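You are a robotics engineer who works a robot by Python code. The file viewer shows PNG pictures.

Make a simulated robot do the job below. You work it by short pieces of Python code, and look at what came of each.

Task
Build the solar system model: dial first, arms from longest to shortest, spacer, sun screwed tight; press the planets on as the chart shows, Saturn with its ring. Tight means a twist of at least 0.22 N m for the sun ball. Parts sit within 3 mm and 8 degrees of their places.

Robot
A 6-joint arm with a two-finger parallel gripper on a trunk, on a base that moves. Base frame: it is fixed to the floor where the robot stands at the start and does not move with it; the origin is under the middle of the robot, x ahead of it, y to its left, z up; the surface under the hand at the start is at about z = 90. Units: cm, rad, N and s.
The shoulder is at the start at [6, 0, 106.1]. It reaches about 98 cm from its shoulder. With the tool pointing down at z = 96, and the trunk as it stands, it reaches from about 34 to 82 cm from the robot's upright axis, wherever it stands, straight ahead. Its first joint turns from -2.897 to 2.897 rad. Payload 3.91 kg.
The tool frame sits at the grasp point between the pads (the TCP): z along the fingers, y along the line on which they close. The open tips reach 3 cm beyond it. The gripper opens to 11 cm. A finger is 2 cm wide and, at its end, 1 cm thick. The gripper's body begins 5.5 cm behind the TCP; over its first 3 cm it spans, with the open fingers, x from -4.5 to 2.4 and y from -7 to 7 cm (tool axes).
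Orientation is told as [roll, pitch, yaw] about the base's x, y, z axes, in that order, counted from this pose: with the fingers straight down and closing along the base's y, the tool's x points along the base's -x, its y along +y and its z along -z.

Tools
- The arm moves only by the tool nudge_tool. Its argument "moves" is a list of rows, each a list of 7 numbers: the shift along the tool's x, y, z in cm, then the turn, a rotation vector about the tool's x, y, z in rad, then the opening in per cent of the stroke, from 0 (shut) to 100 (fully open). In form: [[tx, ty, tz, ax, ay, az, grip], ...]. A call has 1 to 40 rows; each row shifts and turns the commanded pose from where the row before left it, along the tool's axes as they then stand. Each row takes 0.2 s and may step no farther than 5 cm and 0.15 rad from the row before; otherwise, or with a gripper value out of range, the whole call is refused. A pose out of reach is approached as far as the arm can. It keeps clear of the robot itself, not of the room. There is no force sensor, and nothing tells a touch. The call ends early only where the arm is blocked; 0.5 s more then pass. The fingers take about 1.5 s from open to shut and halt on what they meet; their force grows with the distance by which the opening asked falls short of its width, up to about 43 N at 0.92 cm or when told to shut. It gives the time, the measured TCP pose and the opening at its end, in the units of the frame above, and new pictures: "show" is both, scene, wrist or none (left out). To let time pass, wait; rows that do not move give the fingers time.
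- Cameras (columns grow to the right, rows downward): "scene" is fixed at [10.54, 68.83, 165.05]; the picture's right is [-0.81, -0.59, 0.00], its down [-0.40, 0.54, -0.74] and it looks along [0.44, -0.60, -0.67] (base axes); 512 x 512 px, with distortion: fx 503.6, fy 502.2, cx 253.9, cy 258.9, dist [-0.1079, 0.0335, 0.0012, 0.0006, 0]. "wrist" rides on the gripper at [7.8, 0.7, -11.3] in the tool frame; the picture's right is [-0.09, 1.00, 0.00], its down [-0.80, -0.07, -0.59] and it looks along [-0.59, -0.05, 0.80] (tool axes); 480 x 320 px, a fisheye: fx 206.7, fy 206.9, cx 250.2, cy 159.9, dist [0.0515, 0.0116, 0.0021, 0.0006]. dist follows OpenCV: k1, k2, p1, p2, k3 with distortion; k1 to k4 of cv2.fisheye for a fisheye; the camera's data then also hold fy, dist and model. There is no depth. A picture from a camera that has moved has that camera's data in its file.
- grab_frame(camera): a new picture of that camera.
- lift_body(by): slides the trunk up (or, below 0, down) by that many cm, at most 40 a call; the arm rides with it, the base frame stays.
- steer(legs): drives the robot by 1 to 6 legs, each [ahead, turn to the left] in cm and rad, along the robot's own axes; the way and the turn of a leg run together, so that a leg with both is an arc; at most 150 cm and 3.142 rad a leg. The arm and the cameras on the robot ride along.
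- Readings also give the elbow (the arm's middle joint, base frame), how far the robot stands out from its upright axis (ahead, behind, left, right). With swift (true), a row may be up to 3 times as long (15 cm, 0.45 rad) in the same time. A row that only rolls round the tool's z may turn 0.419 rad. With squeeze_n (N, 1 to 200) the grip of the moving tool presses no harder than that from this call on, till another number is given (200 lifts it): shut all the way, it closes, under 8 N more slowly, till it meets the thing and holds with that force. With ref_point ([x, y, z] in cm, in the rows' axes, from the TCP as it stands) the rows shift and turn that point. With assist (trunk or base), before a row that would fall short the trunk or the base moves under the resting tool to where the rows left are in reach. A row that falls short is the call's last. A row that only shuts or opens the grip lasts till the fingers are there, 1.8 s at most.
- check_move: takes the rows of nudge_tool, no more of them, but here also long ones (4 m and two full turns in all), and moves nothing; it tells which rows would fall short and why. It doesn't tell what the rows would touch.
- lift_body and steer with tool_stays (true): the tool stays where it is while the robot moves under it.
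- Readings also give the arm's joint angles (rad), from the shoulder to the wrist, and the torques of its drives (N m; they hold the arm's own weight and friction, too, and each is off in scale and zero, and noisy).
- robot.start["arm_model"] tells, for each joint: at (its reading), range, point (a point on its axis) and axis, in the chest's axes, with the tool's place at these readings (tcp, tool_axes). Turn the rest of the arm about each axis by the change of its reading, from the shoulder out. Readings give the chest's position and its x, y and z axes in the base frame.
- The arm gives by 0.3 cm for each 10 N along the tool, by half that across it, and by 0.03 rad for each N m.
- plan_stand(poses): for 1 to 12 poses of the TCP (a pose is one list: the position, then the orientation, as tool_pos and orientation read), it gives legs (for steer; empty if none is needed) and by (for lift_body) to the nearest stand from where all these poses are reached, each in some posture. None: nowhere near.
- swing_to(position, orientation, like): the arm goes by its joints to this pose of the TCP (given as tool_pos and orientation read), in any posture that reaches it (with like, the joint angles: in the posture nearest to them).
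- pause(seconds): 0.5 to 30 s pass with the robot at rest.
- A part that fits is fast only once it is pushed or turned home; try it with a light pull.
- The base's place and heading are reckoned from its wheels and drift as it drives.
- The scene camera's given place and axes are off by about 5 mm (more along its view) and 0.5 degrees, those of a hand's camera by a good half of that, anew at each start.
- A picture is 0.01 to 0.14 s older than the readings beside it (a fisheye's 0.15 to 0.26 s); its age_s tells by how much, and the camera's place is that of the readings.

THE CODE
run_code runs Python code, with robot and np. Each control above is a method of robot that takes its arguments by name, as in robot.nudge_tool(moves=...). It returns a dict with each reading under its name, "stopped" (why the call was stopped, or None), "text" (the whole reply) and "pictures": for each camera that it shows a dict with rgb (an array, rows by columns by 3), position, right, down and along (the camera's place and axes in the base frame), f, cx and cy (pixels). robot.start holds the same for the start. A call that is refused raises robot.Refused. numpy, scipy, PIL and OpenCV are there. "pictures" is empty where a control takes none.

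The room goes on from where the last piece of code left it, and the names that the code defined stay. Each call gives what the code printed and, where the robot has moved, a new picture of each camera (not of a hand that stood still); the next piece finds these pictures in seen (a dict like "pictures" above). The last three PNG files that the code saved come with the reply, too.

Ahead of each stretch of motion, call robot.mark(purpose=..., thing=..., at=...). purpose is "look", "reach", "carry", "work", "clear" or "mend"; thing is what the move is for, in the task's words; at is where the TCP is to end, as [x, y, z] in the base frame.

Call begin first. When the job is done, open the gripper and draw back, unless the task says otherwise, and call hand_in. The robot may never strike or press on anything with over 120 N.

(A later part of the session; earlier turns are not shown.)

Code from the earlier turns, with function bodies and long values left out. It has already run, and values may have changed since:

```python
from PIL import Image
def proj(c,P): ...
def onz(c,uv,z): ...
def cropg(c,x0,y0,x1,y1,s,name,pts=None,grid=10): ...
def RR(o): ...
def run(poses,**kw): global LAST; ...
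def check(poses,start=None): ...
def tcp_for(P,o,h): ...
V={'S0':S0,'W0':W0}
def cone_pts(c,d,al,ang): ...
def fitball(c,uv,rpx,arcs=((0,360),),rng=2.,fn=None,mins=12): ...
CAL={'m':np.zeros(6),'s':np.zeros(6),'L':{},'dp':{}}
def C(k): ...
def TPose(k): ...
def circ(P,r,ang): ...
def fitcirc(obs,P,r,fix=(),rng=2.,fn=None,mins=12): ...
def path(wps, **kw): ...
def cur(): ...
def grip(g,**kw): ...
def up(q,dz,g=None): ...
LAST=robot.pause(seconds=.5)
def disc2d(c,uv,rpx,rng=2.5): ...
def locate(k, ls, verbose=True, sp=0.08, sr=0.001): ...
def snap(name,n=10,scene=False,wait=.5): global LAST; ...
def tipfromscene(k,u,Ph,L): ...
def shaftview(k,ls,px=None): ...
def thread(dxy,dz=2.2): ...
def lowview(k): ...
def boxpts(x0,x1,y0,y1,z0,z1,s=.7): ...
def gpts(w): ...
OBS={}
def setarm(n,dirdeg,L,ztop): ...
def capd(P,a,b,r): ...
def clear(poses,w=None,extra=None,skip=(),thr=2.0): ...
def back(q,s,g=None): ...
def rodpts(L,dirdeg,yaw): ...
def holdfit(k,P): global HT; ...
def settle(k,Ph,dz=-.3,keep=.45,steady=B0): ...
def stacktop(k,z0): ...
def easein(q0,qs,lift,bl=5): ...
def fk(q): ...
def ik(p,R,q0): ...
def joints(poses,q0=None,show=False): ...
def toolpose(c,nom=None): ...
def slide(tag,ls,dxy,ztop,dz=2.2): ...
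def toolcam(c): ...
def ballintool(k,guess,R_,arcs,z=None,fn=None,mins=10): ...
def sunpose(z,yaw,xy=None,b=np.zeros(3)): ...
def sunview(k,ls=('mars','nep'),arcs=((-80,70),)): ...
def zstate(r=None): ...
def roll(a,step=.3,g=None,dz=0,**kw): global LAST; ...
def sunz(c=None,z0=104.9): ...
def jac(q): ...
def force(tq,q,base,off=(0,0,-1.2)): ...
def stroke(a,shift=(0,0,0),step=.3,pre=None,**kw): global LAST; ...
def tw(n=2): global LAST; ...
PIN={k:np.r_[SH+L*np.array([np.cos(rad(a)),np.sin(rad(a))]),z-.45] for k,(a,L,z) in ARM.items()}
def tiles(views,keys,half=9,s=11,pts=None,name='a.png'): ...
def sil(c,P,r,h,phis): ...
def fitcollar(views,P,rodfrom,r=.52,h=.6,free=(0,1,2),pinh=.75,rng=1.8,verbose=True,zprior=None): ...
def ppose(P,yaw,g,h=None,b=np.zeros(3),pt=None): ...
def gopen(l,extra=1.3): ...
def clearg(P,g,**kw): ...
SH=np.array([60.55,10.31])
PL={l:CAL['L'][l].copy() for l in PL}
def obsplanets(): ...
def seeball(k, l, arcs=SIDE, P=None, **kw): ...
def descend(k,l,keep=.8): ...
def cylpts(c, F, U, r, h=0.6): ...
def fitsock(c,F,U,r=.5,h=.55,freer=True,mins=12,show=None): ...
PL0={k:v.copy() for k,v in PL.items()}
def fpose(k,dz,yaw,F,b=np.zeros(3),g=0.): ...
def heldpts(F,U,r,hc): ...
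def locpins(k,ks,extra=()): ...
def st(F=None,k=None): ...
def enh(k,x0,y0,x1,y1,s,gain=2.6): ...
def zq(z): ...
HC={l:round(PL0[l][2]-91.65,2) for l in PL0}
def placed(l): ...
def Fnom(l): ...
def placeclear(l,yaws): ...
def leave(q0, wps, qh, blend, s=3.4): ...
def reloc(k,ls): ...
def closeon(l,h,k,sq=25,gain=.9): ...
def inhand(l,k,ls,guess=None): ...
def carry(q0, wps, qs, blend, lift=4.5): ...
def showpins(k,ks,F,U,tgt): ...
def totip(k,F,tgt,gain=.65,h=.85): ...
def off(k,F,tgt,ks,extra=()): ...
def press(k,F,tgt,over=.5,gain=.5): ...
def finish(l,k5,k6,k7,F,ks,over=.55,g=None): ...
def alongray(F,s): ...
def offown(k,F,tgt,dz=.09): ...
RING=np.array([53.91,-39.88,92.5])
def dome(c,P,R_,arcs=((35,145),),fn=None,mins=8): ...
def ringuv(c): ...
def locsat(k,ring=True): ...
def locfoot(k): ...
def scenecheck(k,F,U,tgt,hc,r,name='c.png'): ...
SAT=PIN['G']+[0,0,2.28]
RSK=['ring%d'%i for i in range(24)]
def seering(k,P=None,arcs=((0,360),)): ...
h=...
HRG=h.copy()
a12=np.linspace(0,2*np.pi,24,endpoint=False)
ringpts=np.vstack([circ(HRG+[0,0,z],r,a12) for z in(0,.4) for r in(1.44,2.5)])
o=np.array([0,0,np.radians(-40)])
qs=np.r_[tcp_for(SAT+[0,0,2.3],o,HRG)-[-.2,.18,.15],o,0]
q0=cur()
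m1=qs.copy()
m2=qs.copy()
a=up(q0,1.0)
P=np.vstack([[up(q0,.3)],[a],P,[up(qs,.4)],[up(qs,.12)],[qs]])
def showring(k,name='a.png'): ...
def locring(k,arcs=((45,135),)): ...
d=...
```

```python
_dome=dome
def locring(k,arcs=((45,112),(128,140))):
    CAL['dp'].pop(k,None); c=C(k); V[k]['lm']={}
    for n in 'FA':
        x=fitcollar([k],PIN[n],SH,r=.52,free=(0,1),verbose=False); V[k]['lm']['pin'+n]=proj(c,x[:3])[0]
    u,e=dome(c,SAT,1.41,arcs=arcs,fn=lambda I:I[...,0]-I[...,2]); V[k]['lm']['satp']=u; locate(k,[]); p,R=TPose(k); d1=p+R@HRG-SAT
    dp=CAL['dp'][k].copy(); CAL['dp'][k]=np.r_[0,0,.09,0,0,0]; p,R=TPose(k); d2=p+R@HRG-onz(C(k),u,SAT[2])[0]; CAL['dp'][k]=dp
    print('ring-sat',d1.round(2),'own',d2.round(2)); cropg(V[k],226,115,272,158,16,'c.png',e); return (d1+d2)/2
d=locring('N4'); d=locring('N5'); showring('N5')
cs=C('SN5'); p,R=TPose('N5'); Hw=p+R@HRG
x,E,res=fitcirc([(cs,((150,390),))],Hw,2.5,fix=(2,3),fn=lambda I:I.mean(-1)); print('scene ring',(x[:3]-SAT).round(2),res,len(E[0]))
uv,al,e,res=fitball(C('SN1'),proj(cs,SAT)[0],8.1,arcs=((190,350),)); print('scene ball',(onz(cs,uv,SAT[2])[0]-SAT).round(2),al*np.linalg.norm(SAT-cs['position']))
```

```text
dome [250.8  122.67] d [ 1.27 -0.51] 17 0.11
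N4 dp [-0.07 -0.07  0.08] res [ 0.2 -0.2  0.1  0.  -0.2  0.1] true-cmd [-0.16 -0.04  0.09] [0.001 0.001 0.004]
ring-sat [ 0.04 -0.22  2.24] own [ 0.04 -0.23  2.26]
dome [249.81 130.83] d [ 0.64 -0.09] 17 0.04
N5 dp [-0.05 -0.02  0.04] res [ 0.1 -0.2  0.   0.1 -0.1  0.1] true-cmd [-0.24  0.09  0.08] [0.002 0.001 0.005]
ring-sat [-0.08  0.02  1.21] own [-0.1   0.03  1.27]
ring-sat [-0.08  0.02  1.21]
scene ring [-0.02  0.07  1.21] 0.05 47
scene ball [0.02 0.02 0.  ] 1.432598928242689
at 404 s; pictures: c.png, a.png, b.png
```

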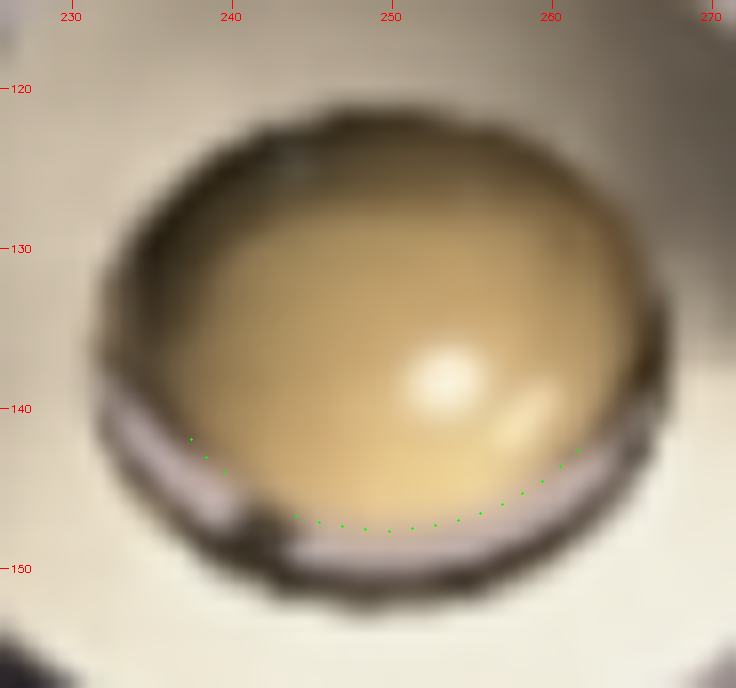

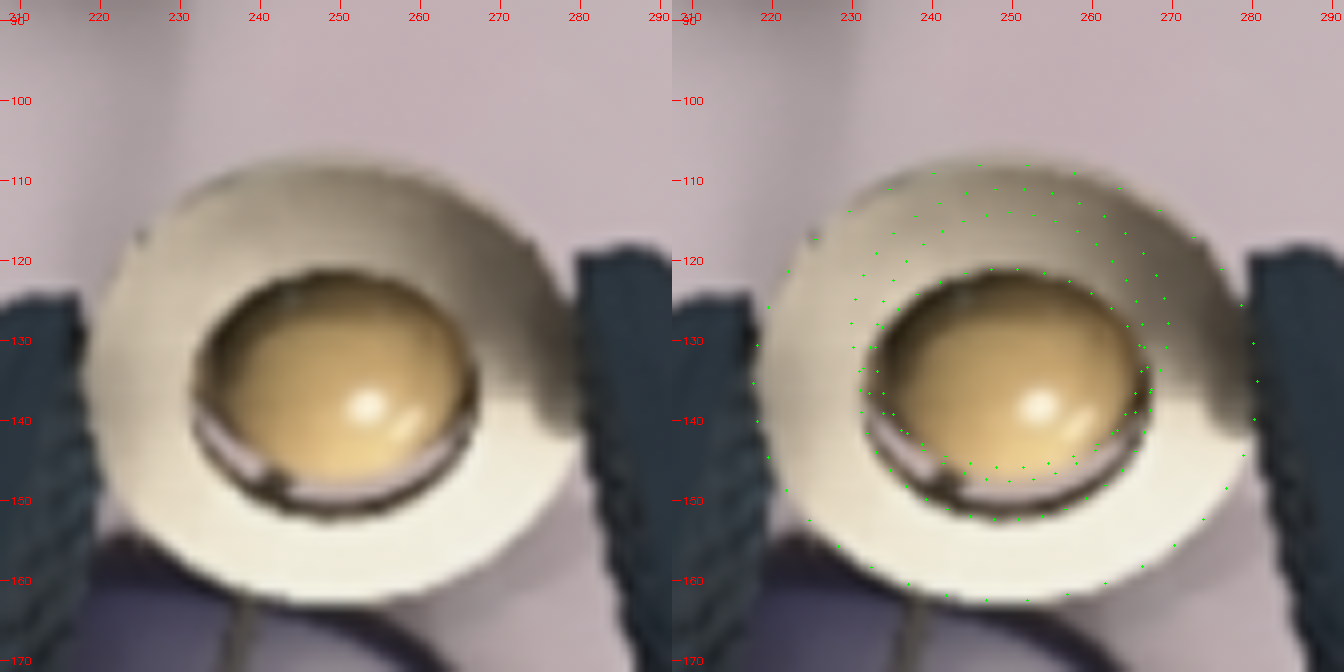

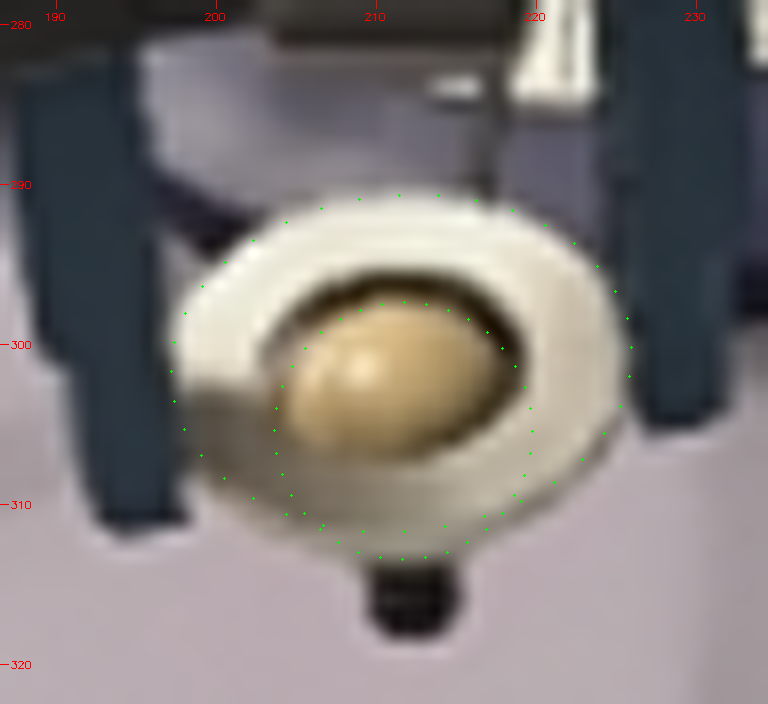

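```python
q=cur(); q[:2]+=[.05,-.03]; q[2]+=.08-1.23   # commanded height at which the ring's top would be level with the ball's centre
def rs():
    r=LAST; p=(fk(r['joint angles'])[0]*1.4+np.array(r['tool_pos']))/2.4; print('   ring-sat by readings',(p+RR(r['orientation'])@HRG-SAT).round(2)); st()
rs(); run([up(q,z) for z in(1.0,.75,.5,.28,.1,-.08,-.2)]); rs(); qz=q
snap('N6',scene=True); rs(); locpins('N6','FA'); showring('N6')
```

```text
ring-sat by readings [-0.04  0.    1.15]
   meas-cmd [-0.21  0.07  0.02] foot-pin  force [-0.1  0.   0.1] w 4.85
t 405.1 pos [51.72, 24.01, 101.2] err [-0.22  0.07  0.34] oerr [ 0.006 -0.003  0.   ] w 4.85 tq [0.51, -13.33, 0.5, -4.05, 0.14, 0.47, 0.01]
   ring-sat by readings [ 0.04 -0.03  0.13]
   meas-cmd [-0.19  0.07  0.34] foot-pin  force [-1.5 -0.7 -8.6] w 4.85
   ring-sat by readings [ 0.03 -0.    0.12]
   meas-cmd [-0.19  0.08  0.34] foot-pin  force [-1.1 -0.9 -8.6] w 4.85
F [ 0.04 -0.02]; A [-0.    0.22]; 
N6 dp [-0.03 -0.01  0.04] res [-0.  -0.1 -0.   0.2] true-cmd [-0.23  0.13  0.43] [ 0.005 -0.001  0.003]
ring-sat [-0.01  0.03  0.21]
at 406 s; pictures: scene, wrist, a.png, b.png
```

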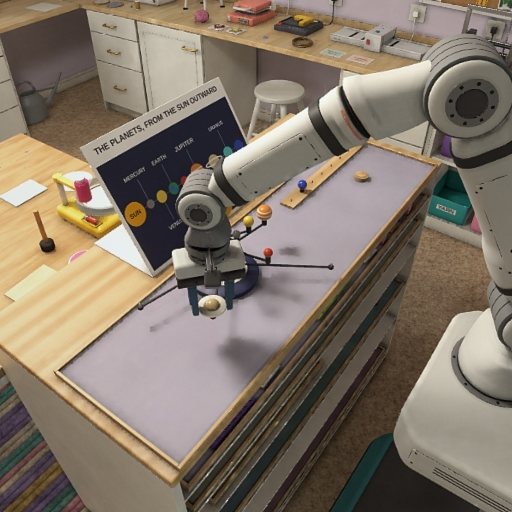

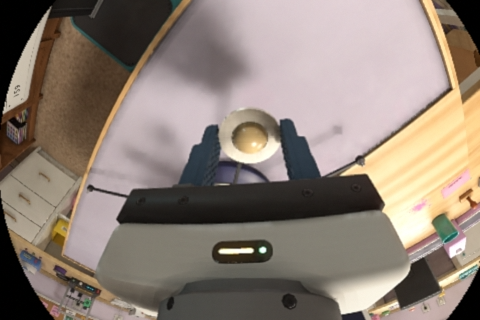

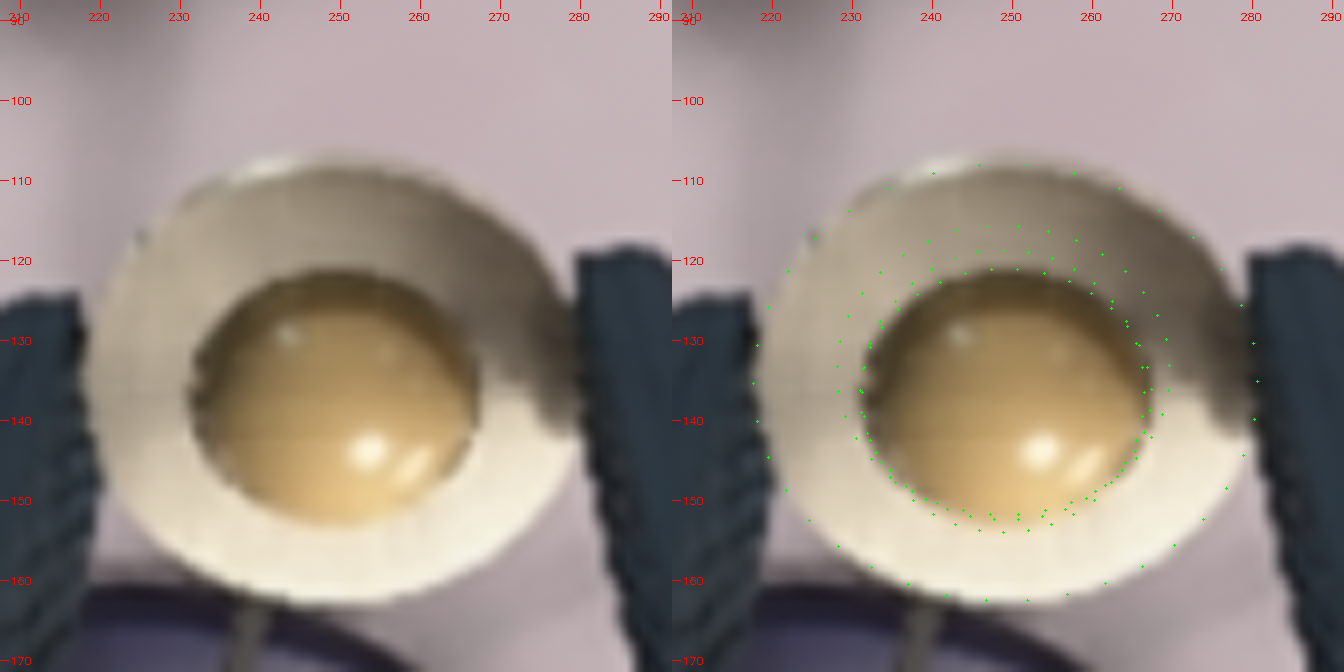

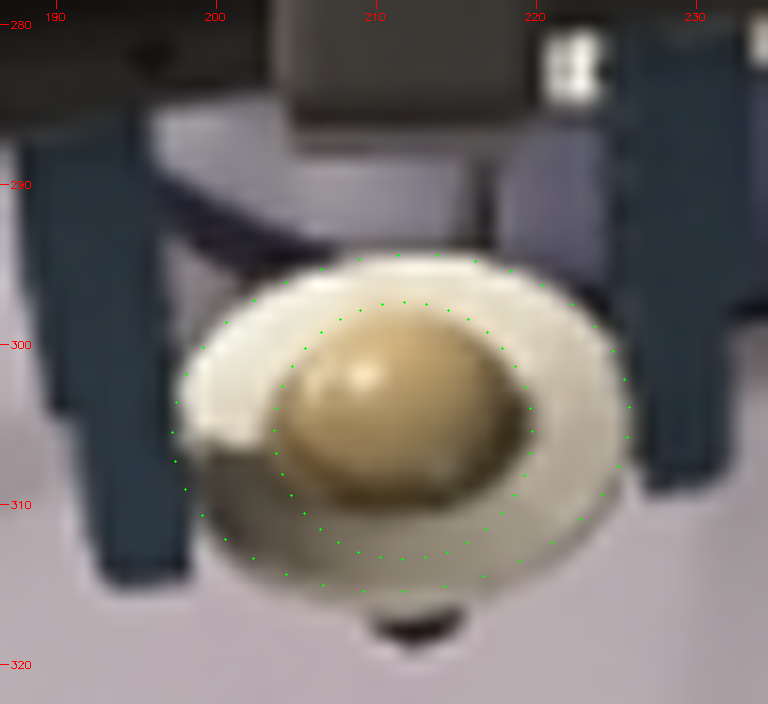

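```python
run([up(qz,-.08),up(qz,.02)]); robot.mark(purpose='clear',thing="Saturn's ring",at=list(up(qz,5.5)[:3].round(1)))
grip(58); snap('N7',scene=True); locpins('N7','FA'); showring('N7')
c=C('N7'); x,E,res=fitcirc([(c,((0,360),))],SAT+[0,0,.2],2.5,fix=(2,),fn=lambda I:I.mean(-1)); print((x[:3]-SAT).round(2),x[3].round(2),res,len(E[0]))
rc=circ(SAT,2.3,np.linspace(0,2*np.pi,25))
for i in range(24): OBS['ring%d'%i]=(rc[i],rc[i+1],.2)
placeclear('ura',[-100,-70,-45,-20])
g=gopen('ura'); qg=ppose(PL['ura'],np.radians(-55),g,b=np.array([.1,.15,0.])); qh=up(qg,2.7); q0=cur()
w2=q0.copy(); w2[:3]=[47.5,15,108.3]; w2[4]=-.04; w2[6]=g; w3=w2.copy(); w3[:3]=[47.5,2,108]; w3[4]=-.08; w4=up(qh,3.5); w4[:2]+=[-.6,2]
P=leave(q0,[w2,w3,w4],qh,[5,6,4],s=3.6); print(P[:,[0,1,2,4,5]].round(1)); clear(P,thr=2.6,skip=RSK); clear(P[3:],thr=1.2); Q=joints(P); check(np.vstack([P,[qg]]))
```

```text
t 406.3 pos [51.7, 24.06, 101.23] err [-0.24  0.12  0.15] oerr [0.003 0.001 0.002] w 4.85 tq [-0.65, -16.2, 0.36, -5.98, 0.16, 0.0, 0.02]
t 407.1 pos [51.73, 24.1, 101.08] err [-0.21  0.16  0.  ] oerr [0.003 0.001 0.002] w 6.36 tq [-0.16, -17.42, 0.54, -7.47, 0.04, 0.13, 0.01]
F [-0.01 -0.03]; A [-0.   0.2]; 
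N7 dp [-0.01  0.02  0.06] res [ 0.  -0.1 -0.   0.1] true-cmd [-0.24  0.2   0.11] [ 0.002 -0.     0.003]
ring-sat [-0.03  0.1   0.12]
[0.04 0.02 0.2 ] 2.5 0.08 37
-100 rows 1 {}
-70 rows 1 {}
-45 rows 1 {}
-20 rows 1 {}
[[ 51.9  23.9 101.6   0.   -0.7]
 [ 51.9  23.9 102.8   0.   -0.7]
 [ 51.9  23.9 104.7   0.   -0.7]
 [ 51.9  23.8 106.3  -0.   -0.7]
 [ 50.2  20.5 107.4  -0.   -0.7]
 [ 48.6  16.8 107.9  -0.   -0.7]
 [ 47.7  12.9 108.2  -0.   -0.7]
 [ 47.5   8.8 108.2  -0.1  -0.7]
 [ 47.6   4.8 108.   -0.1  -0.7]
 [ 48.1   0.7 107.8  -0.1  -0.7]
 [ 48.9  -3.2 107.4  -0.1  -0.7]
 [ 49.9  -7.1 107.   -0.1  -0.7]
 [ 51.  -11.  106.5  -0.1  -0.8]
 [ 52.  -14.9 106.1  -0.1  -0.8]
 [ 53.  -18.9 105.6  -0.1  -0.8]
 [ 54.1 -22.8 105.2  -0.2  -0.8]
 [ 55.1 -26.7 104.7  -0.2  -0.8]
 [ 56.2 -30.6 104.3  -0.2  -0.9]
 [ 57.2 -34.5 103.8  -0.2  -0.9]
 [ 58.2 -38.4 103.4  -0.2  -0.9]
 [ 59.3 -42.3 102.9  -0.2  -0.9]
 [ 60.3 -46.2 102.5  -0.2  -0.9]
 [ 61.3 -50.1 101.9  -0.3  -0.9]
 [ 62.3 -53.4 100.1  -0.3  -1. ]
 [ 62.5 -54.3  98.8  -0.3  -1. ]
 [ 62.5 -54.3  98.4  -0.3  -1. ]
 [ 62.5 -54.3  98.3  -0.3  -1. ]]
rows 27 {('finger', 'ura'): (1.13, 26), ('finger', 'sat'): (1.43, 0)}
rows 24 {('finger', 'ura'): (1.13, 23), ('finger', 'ring1'): (0.93, 0), ('finger', 'ring2'): (0.81, 0), ('finger', 'ring3'): (0.81, 0), ('finger', 'ring4'): (0.84, 0), ('finger', 'ring5'): (1.01, 0), ('finger', 'ring13'): (0.88, 0), ('finger', 'ring14'): (0.76, 0), ('finger', 'ring15'): (0.76, 0), ('finger', 'ring16'): (0.79, 0), ('finger', 'ring17'): (0.96, 0)}
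end [ 0.75  1.04  0.    0.78 -0.06  1.07  0.23] max step [0.09 0.12 0.   0.17 0.02 0.06 0.08] min [-0.48  0.1   0.    0.77 -0.09  0.84  0.23] max [0.75 1.04 0.   2.05 0.   1.08 1.18] err 0.0
every row is in reach
at 408 s; pictures: scene, wrist, a.png, b.png
```

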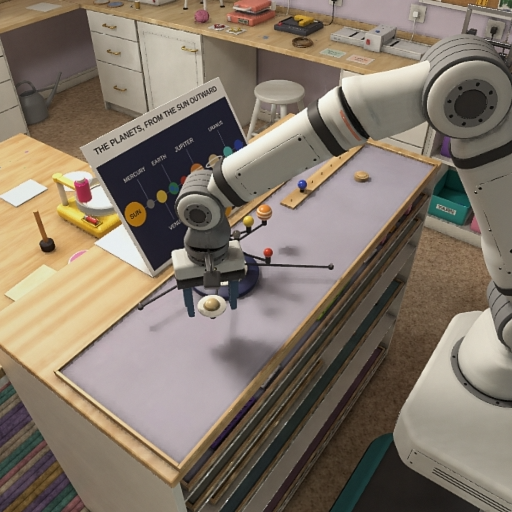

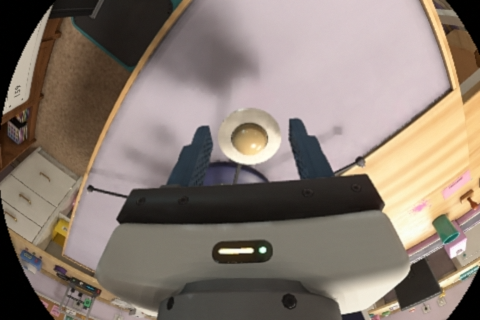

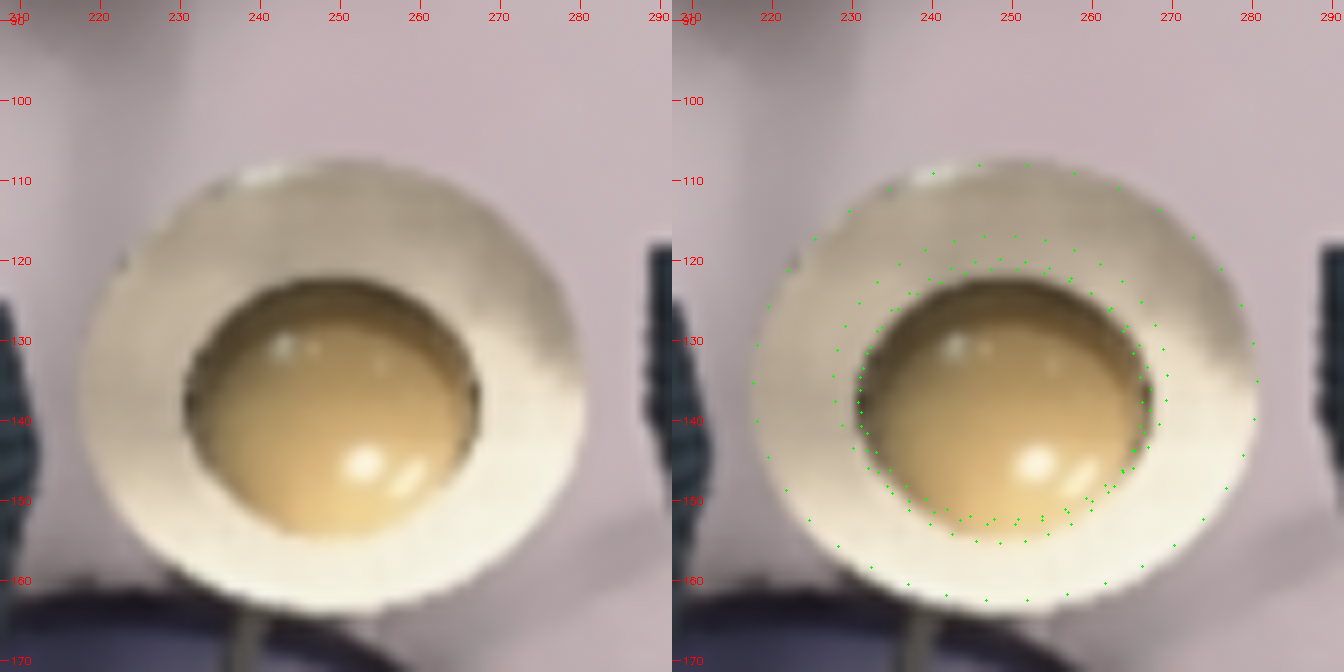

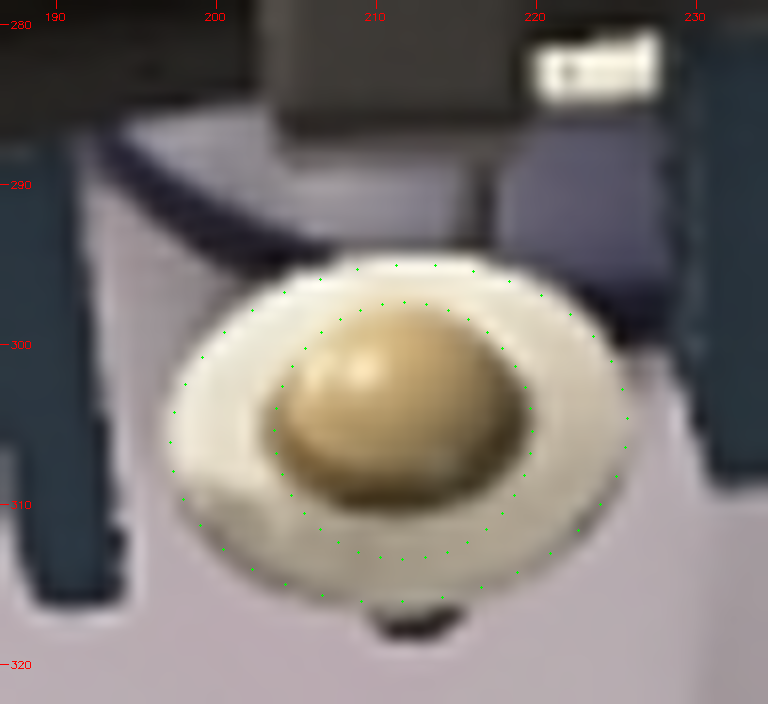

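```python
robot.mark(purpose='reach',thing='Uranus',at=list(qg[:3].round(1)))
run(P); snap('Y1',scene=True)
reloc('Y1',['ura']); h,hk,uv=seeball('Y1','ura')
pegs=np.array([np.r_[PL0[l][:2],91.9] for l in('ven','sat','earth')])
cropg(V['Y1'],150,0,400,190,4,'a.png',proj(C('Y1'),np.vstack([PL['ura'],pegs])));
```

```text
t 413.5 pos [62.64, -54.01, 98.26] err [ 0.12  0.25 -0.01] oerr [ 0.001 -0.002  0.001] w 3.63 tq [-0.2, -26.95, 0.37, -9.08, -0.03, -0.1, 0.02]
Y1 ura [247.9  116.17] d [ 0.12 -0.43] r 1.18 57 0.17
Y1 dp [ 0.   -0.03  0.02] res [-0.  0.] true-cmd [ 0.12  0.21 -0.  ] [ 0.001 -0.001  0.001]
Y1 ura [248.21 116.44] d [0.31 0.26] r 1.154 35 0.15
in tool: seen [ 0.63 -0.03  4.62] map [ 0.66 -0.06  4.62]
at 414 s; pictures: scene, wrist, a.png
```

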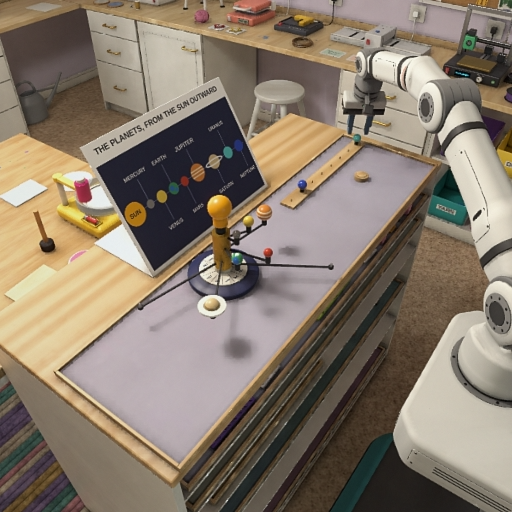

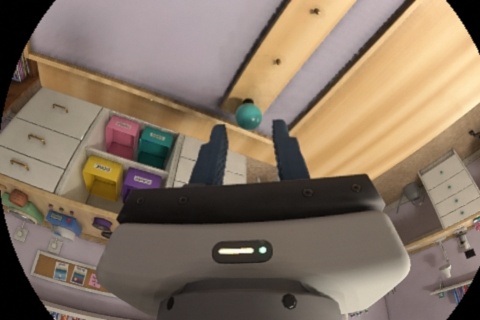

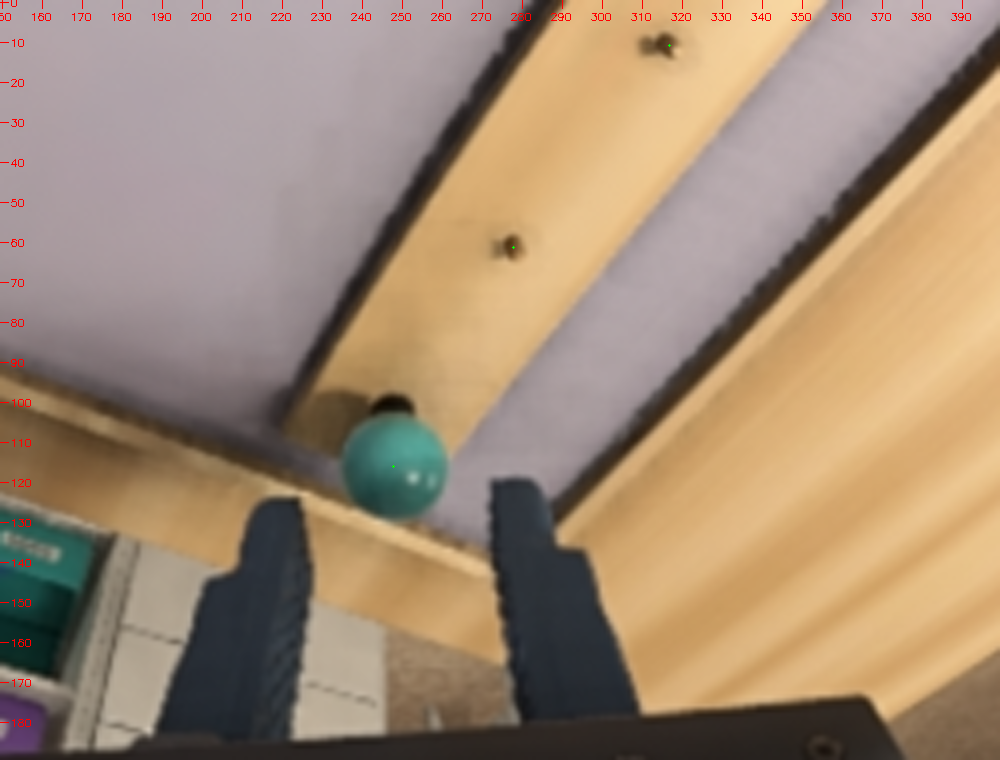

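```python
descend('Y1','ura',keep=.6); snap('Y2'); reloc('Y2',['ura']); h,hk,uv=seeball('Y2','ura')
if abs(h[1])<.2 and abs(h[0])<.3 and abs(h[2]-2)<.3:
    closeon('ura',h,'Y3',gain=.7); FY,UY,HY=inhand('ura','Y3',[])
    OBS.pop('ura',None); PL.pop('ura',None); CAL['L'].pop('ura',None)
    yw=np.radians(-35); qs=fpose('F',1.35,yw,FY,np.array([-.15,.15,.1])); q0=cur()
    m1=qs.copy(); m1[:3]=[66,-6,114]; m1[5]=np.radians(-30); m2=qs.copy(); m2[:3]=[66,18,114]; m2[5]=np.radians(-30)
    P=carry(q0,[m1,m2],qs,[10,7],lift=5); print(P[:,[0,1,2,5]].round(1)); clear(P,w=2.4,extra=heldpts(FY,UY,1.17,2.0),thr=4); Q=joints(P); check(P)
```

```text
Y1 ura [248.21 116.44] d [0.31 0.26] r 1.154 35 0.15
in tool: seen [ 0.63 -0.03  4.62] map [ 0.66 -0.06  4.62]
shift [ 0.05 -0.01 -2.7 ]
t 415.0 pos [62.56, -54.12, 95.6] err [-0.01  0.15  0.03] oerr [ 0.001 -0.     0.001] w 3.63 tq [0.0, -27.58, 0.24, -8.3, -0.03, -0.28, 0.02]
Y2 ura [249.78 137.77] d [ 0.25 -0.18] r 1.191 60 0.13
Y2 dp [-0.01 -0.02  0.01] res [-0.  0.] true-cmd [0.   0.15 0.01] [ 0.    -0.     0.001]
Y2 ura [249.77 138.16] d [-0.01  0.39] r 1.168 37 0.14
in tool: seen [-0.06  0.04  2.02] map [-0.01  0.05  2.01]
t 416.7 pos [62.58, -54.07, 95.57] err [ 0.01  0.2  -0.  ] oerr [ 0.001 -0.     0.001] w 2.21 tq [-0.11, -27.42, 0.28, -8.53, -0.09, -0.11, 0.03]
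uv [249.11 138.99] n 22 res 0.09 by radius [0.1  0.01 1.63]
Y3 dp [-0.03  0.01 -0.02] res [-0. -0.] true-cmd [ 0.02  0.22 -0.07] [0.    0.001 0.001]
foot [0.51 0.01 3.85] moved [ 0.08 -0.02] r 0.5 n 23 res 0.08
ball map [-0.09 -0.01  1.95] seen [-0.09 -0.01  1.95] foot map [ 0.43 -0.01  3.87] tilt deg 2.5
[[ 62.6 -54.3  96.   -1. ]
 [ 62.6 -54.3  96.9  -1. ]
 [ 62.6 -54.3  98.3  -1. ]
 [ 62.7 -52.2 101.1  -0.9]
 [ 63.  -48.2 102.3  -0.9]
 [ 63.3 -44.1 103.4  -0.9]
 [ 63.6 -40.1 104.5  -0.8]
 [ 63.9 -36.1 105.6  -0.8]
 [ 64.1 -32.  106.8  -0.8]
 [ 64.4 -28.  107.9  -0.7]
 [ 64.7 -24.  109.   -0.7]
 [ 65.  -19.9 110.1  -0.6]
 [ 65.3 -15.9 111.2  -0.6]
 [ 65.6 -11.8 112.3  -0.6]
 [ 65.8  -7.7 113.1  -0.6]
 [ 65.9  -3.6 113.6  -0.5]
 [ 66.    0.6 113.9  -0.5]
 [ 66.    4.8 114.   -0.5]
 [ 66.    9.  114.   -0.5]
 [ 66.   13.2 113.9  -0.5]
 [ 65.8  17.3 112.9  -0.5]
 [ 65.4  21.  111.   -0.5]
 [ 64.8  24.2 108.4  -0.6]
 [ 64.3  27.3 105.6  -0.6]
 [ 63.8  29.9 102.9  -0.6]
 [ 64.1  29.9 101.5  -0.6]
 [ 64.3  29.8 101.1  -0.6]
 [ 64.4  29.8 100.8  -0.6]
 [ 64.4  29.8 100.7  -0.6]]
rows 29 {('finger', 'rack'): (1.19, 0), ('finger', 'rodF'): (2.17, 28), ('finger', 'pinF'): (1.54, 28), ('finger', 'sun'): (2.48, 19), ('finger', 'table'): (2.06, 0), ('held', 'rack'): (0.47, 0), ('held', 'rodF'): (1.3, 28), ('held', 'pinF'): (0.47, 28), ('held', 'sun'): (3.35, 19), ('held', 'table'): (1.37, 0)}
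end [-0.55  0.7   0.    1.35 -0.29  1.    1.3 ] max step [0.07 0.1  0.   0.16 0.02 0.06 0.09] min [-0.55  0.4   0.    0.77 -0.29  0.93  0.23] max [ 0.75  1.05  0.    1.5  -0.06  1.12  1.3 ] err 0.0
every row is in reach
at 417 s; pictures: scene, wrist, a.png
```

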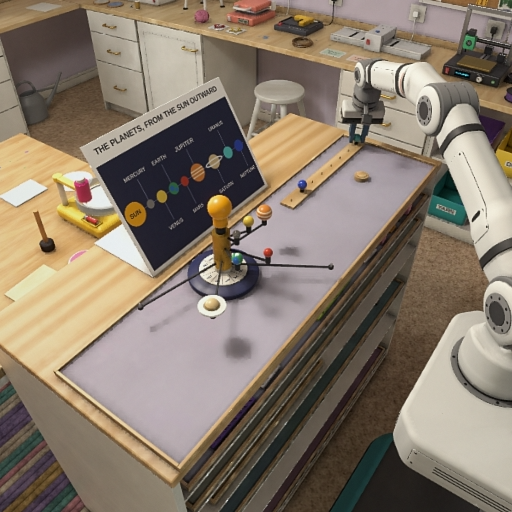

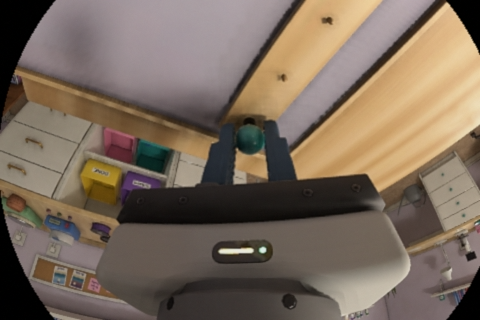

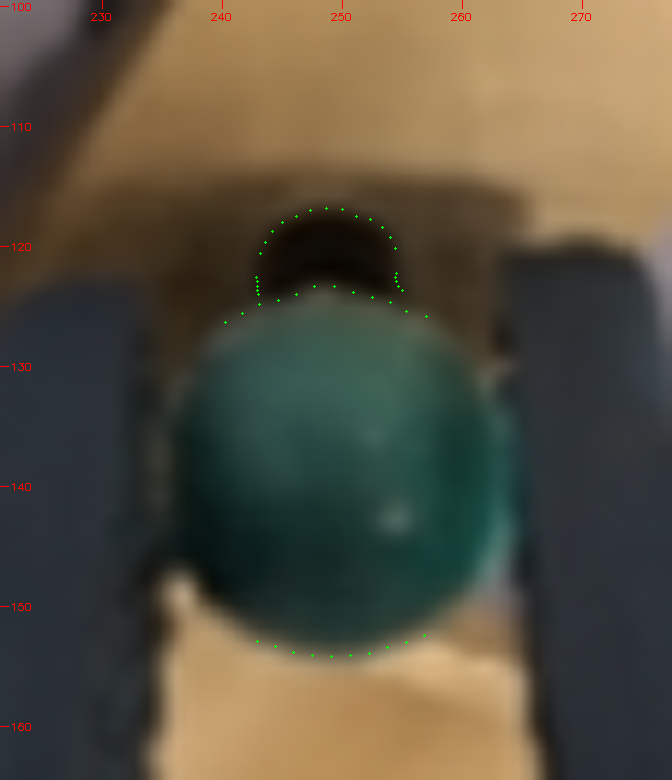

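```python
FY=alongray(FY,.11); HC['ura']=2.07; qs=fpose('F',1.35,yw,FY,np.array([-.15,.15,.1]))
m1[:3]=[66.5,-5,114.5]; m2[:3]=[66.5,20,114.8]
P=carry(q0,[m1,m2],qs,[10,7],lift=5); clear(P,w=2.4,extra=heldpts(FY,UY,1.17,2.07),thr=4); Q=joints(P)
robot.mark(purpose='carry',thing='Uranus',at=list(up(qs,-1.35)[:3].round(1)))
run(P); snap('Y4',scene=True); showpins('Y4','F',FY,UY,'F'); d=offown('Y4',FY,'F'); scenecheck('Y4',FY,UY,'F',2.07,1.17)
```

```text
rows 30 {('finger', 'rack'): (1.19, 0), ('finger', 'rodF'): (2.27, 29), ('finger', 'pinF'): (1.62, 29), ('finger', 'sun'): (3.32, 20), ('finger', 'table'): (2.06, 0), ('held', 'rack'): (0.41, 0), ('held', 'rodF'): (1.3, 29), ('held', 'pinF'): (0.47, 29), ('held', 'table'): (1.28, 0)}
end [-0.55  0.7   0.    1.35 -0.29  1.    1.3 ] max step [0.07 0.1  0.   0.15 0.02 0.06 0.08] min [-0.55  0.41  0.    0.78 -0.29  0.94  0.23] max [ 0.75  1.05  0.    1.48 -0.06  1.16  1.3 ] err 0.0
t 423.6 pos [64.28, 29.86, 100.68] err [-0.02  0.05 -0.11] oerr [-0.002 -0.001  0.003] w 2.21 tq [-0.16, -22.84, 0.38, -8.22, -0.26, 0.12, 0.02]
own: dp [-0.08  0.03  0.09] foot-pin [-0.03 -0.    1.25] bias [-0.18  0.15  0.  ]
at 424 s; pictures: scene, wrist, a.png, b.png, c.png
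```

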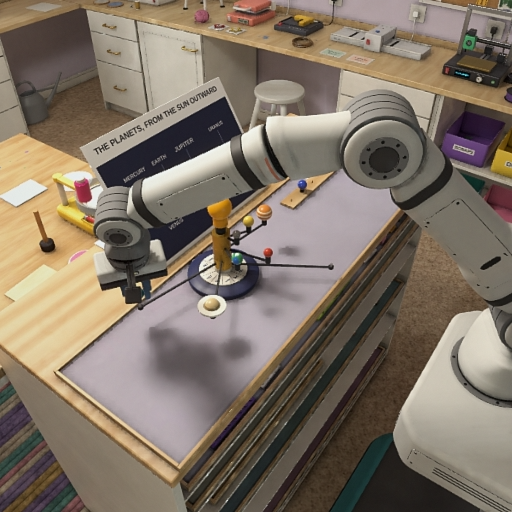

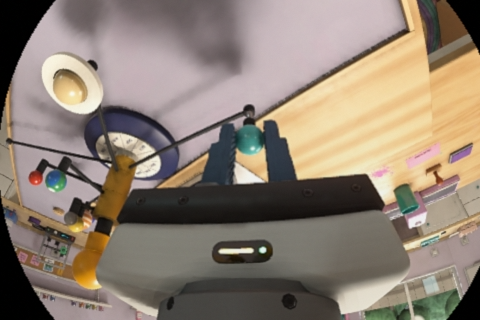

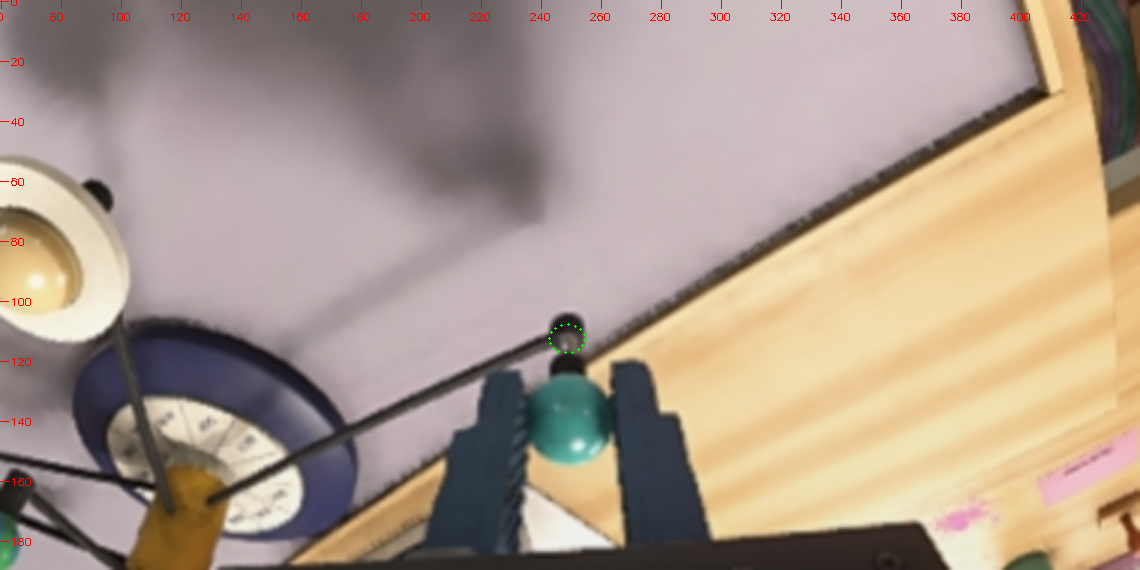

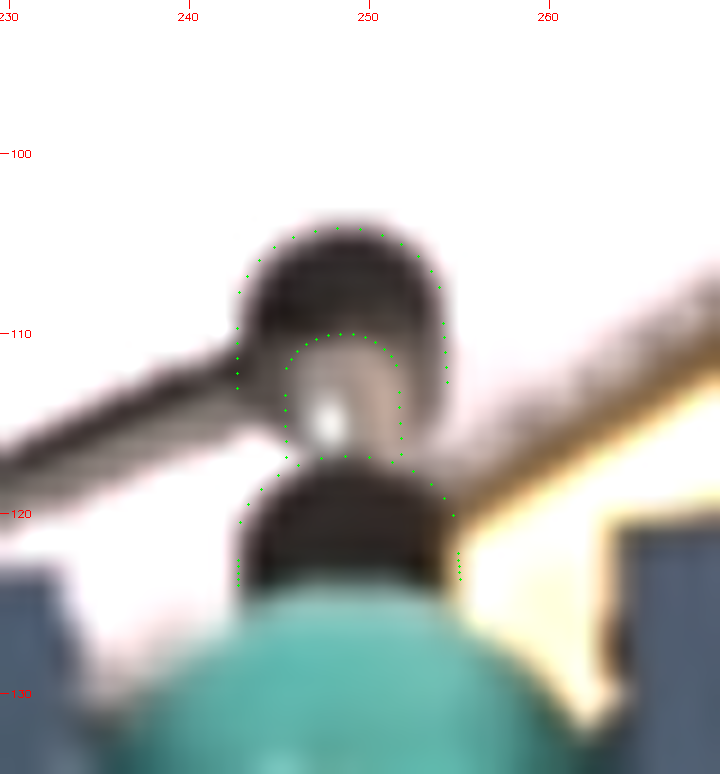

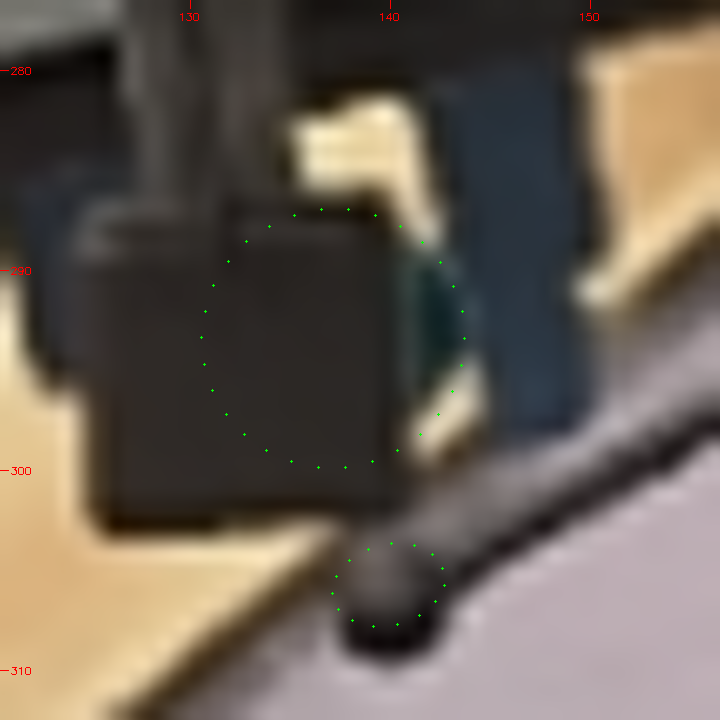

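```python
CAL['L']['ringp']=SAT+[.02,.01,.2]
def offF(k,F,tgt):
    d0=offown(k,F,tgt); c=C(k); x,E,res=fitcirc([(c,((0,360),))],CAL['L']['ringp'],1.44,fix=(2,3),fn=lambda I:-I.mean(-1)); ur=proj(c,x[:3])[0]; up_=proj(c,PIN[tgt])[0]; print('ring',(x[:2]-SAT[:2]).round(2),res,len(E[0]))
    CAL['dp'].pop(k); V[k]['lm']={'pin'+tgt:up_,'ringp':ur}; locate(k,[]); p,R=TPose(k); d=p+R@F-PIN[tgt]; print('foot-pin',d.round(2)); return d
d=offF('Y4',FY,'F'); TQ0=np.array(LAST['joint torques'])
if np.linalg.norm(d[:2])<.25:
    robot.mark(purpose='work',thing='Uranus',at=list(up(qs,-1.4)[:3].round(1)))
    totip('Y4',FY,'F',gain=.5,h=.9); snap('Y5',scene=True); d=offF('Y5',FY,'F'); showpins('Y5','F',FY,UY,'F'); st(FY,'F')
    if np.linalg.norm(d[:2])<.12:
        qz=press('Y5',FY,'F',over=.55,gain=.6); snap('Y6',scene=True); st(FY,'F'); d=offF('Y6',FY,'F')
        Image.fromarray(np.hstack([enh(k,228,96,272,160,10,1.8) for k in('Y5','Y6')])).save('a.png')
```

```text
own: dp [-0.08  0.03  0.09] foot-pin [-0.03 -0.    1.25] bias [-0.18  0.15  0.  ]
ring [-0.06  0.03] 0.2 52
Y4 dp [-0.02 -0.02  0.03] res [ 0.  -0.2 -0.   0.1] true-cmd [-0.12  0.11 -0.06] [-0.002  0.001  0.005]
foot-pin [ 0.02 -0.05  1.19]
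t 425.0 pos [64.23, 30.1, 100.38] err [-0.06  0.27 -0.09] oerr [-0.002 -0.001  0.003] w 2.21 tq [0.12, -22.91, 0.51, -7.88, -0.29, -0.01, 0.05]
own: dp [-0.08  0.02  0.09] foot-pin [-0.05  0.09  1.  ] bias [-0.19  0.22  0.06]
ring [-0.07  0.04] 0.17 51
Y5 dp [-0.01 -0.03  0.03] res [ 0.  -0.2 -0.   0.2] true-cmd [-0.12  0.17  0.  ] [-0.003  0.002  0.005]
foot-pin [0.   0.05 0.93]
   meas-cmd [-0.11  0.18 -0.03] foot-pin [0.03 0.05 0.9 ] force [ 0.1  0.  -0. ] w 2.21
t 426.9 pos [64.11, 29.89, 99.24] err [-0.17  0.09  0.25] oerr [-0.002 -0.004  0.003] w 2.21 tq [-1.87, -17.26, 0.49, -5.04, 0.79, 0.32, 0.08]
   meas-cmd [-0.13  0.16  0.3 ] foot-pin [ 0.02 -0.01 -0.24] force [-2.7  2.3 -8.1] w 2.21
   meas-cmd [-0.15  0.14  0.3 ] foot-pin [-0.02 -0.02 -0.25] force [-2.3  2.5 -8.1] w 2.21
own: dp [ 0.09 -0.11  0.09] foot-pin [ 0.09 -0.06 -0.15] bias [-0.06  0.1   0.4 ]
ring [ 0.06 -0.05] 0.19 50
Y6 dp [ 0.06 -0.09  0.1 ] res [-0.   0.2  0.  -0.1] true-cmd [-0.09  0.13  0.41] [-0.001 -0.004  0.003]
foot-pin [ 0.06 -0.04 -0.13]
at 427 s; pictures: scene, wrist, b.png, a.png
```

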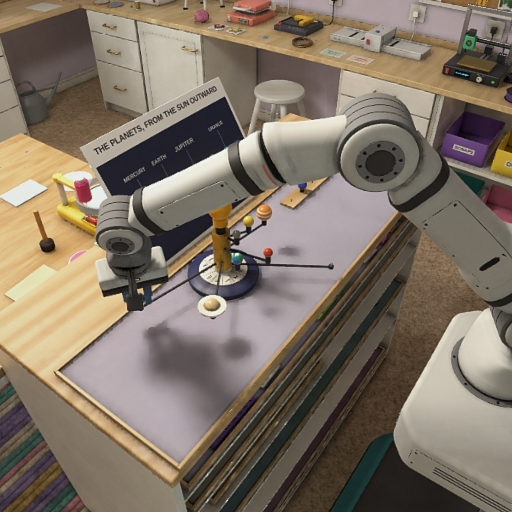

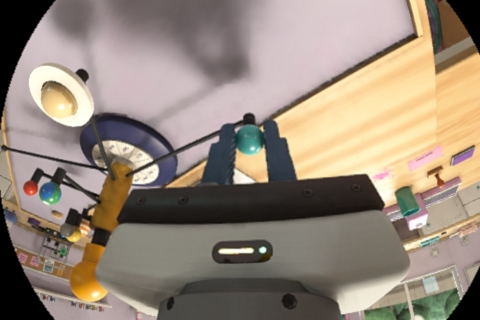

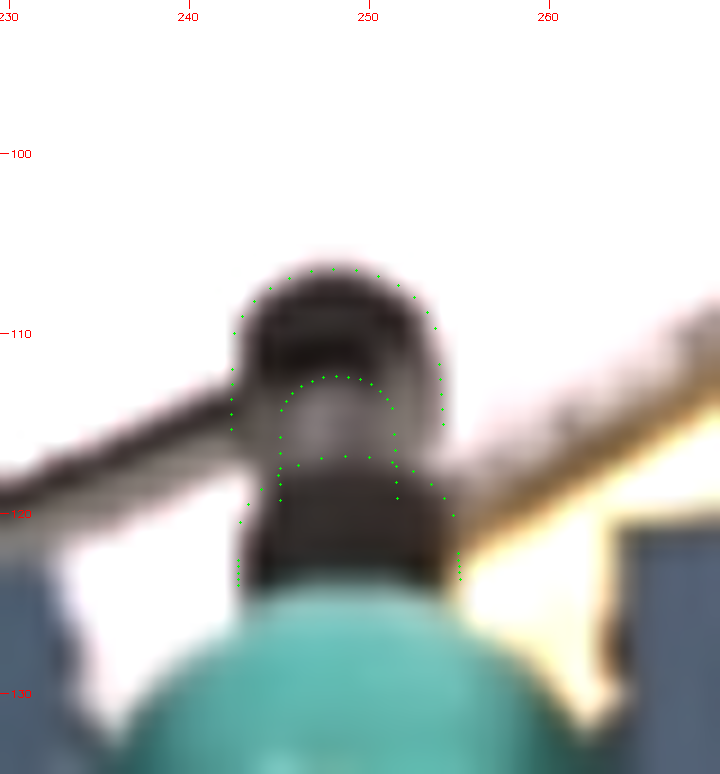

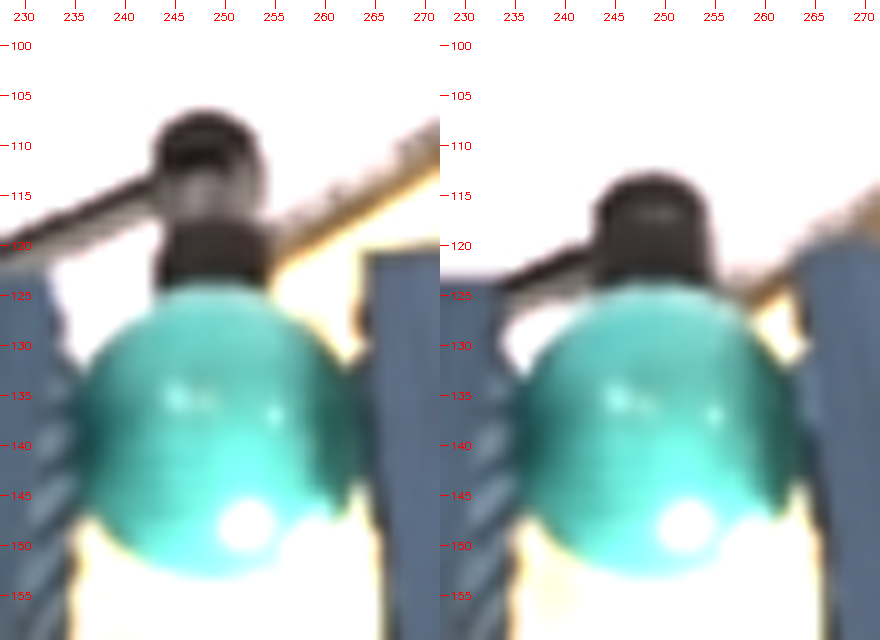

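```python
run([up(qz,-.45),up(qz,-.37)]); robot.mark(purpose='clear',thing='Uranus',at=list(back(qz,6)[:3].round(1)))
grip(gopen('ura')); snap('Y7',scene=True); placed('ura')
Image.fromarray(np.hstack([enh(k,228,96,272,160,10,1.8) for k in('Y6','Y7')])).save('a.png')
placeclear('nep',[-30,0,30])
g=gopen('nep'); qg=ppose(PL['nep'],np.radians(-20),g,b=np.array([-.05,.2,0.1])); qh=up(qg,2.7); q0=cur()
w2=q0.copy(); w2[:3]=[66.3,19.5,114.5]; w2[5]=np.radians(-30); w2[6]=g; w3=w2.copy(); w3[:3]=[66.3,1,114.5]; w3[5]=np.radians(-25); w4=up(qh,3.5); w4[:2]+=[0,1.5]
P=leave(q0,[w2,w3,w4],qh,[6,7,4],s=3.6); print(P[:,[0,1,2,5]].round(1)); clear(P,thr=3.5); Q=joints(P); check(np.vstack([P,[qg]]))
```

```text
t 427.9 pos [64.1, 29.89, 99.27] err [-0.18  0.09  0.1 ] oerr [-0.003 -0.001  0.003] w 2.21 tq [-1.44, -19.87, 0.44, -5.73, 0.7, 0.03, 0.02]
t 428.6 pos [64.12, 29.99, 99.12] err [-0.16  0.19 -0.05] oerr [-0.005 -0.001  0.003] w 3.63 tq [0.39, -23.44, 0.27, -7.85, -0.15, -0.06, -0.02]
-30 rows 1 {}
0 rows 1 {}
30 rows 1 {}
[[ 64.2  29.9  99.7  -0.6]
 [ 63.9  30.1 100.8  -0.6]
 [ 63.5  30.3 102.6  -0.6]
 [ 63.2  30.5 104.3  -0.6]
 [ 63.9  27.8 107.2  -0.6]
 [ 64.8  24.8 109.9  -0.6]
 [ 65.6  21.6 112.4  -0.5]
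 [ 66.1  17.8 114.   -0.5]
 [ 66.3  13.7 114.5  -0.5]
 [ 66.3   9.6 114.5  -0.5]
 [ 66.3   5.4 114.4  -0.5]
 [ 66.1   1.3 113.7  -0.4]
 [ 65.7  -2.6 112.4  -0.4]
 [ 65.1  -6.3 110.6  -0.4]
 [ 64.6  -9.9 108.7  -0.4]
 [ 64.  -13.5 106.8  -0.4]
 [ 63.4 -17.1 104.9  -0.4]
 [ 62.8 -20.7 102.9  -0.4]
 [ 62.5 -23.8 100.3  -0.3]
 [ 62.5 -24.5  98.7  -0.3]
 [ 62.5 -24.5  98.4  -0.3]
 [ 62.5 -24.5  98.2  -0.3]]
rows 22 {('finger', 'nep'): (1.05, 21), ('finger', 'rodF'): (0.91, 0), ('finger', 'pinF'): (1.28, 0), ('finger', 'sun'): (2.86, 9), ('finger', 'ura'): (0.6, 1)}
end [ 0.42  0.57  0.    1.66  0.03  0.65 -0.09] max step [0.07 0.05 0.   0.05 0.03 0.06 0.1 ] min [-0.56  0.39  0.    1.32 -0.3   0.65 -0.09] max [0.42 0.71 0.   1.66 0.03 1.15 1.32] err 0.0
every row is in reach
at 429 s; pictures: scene, wrist, a.png
```

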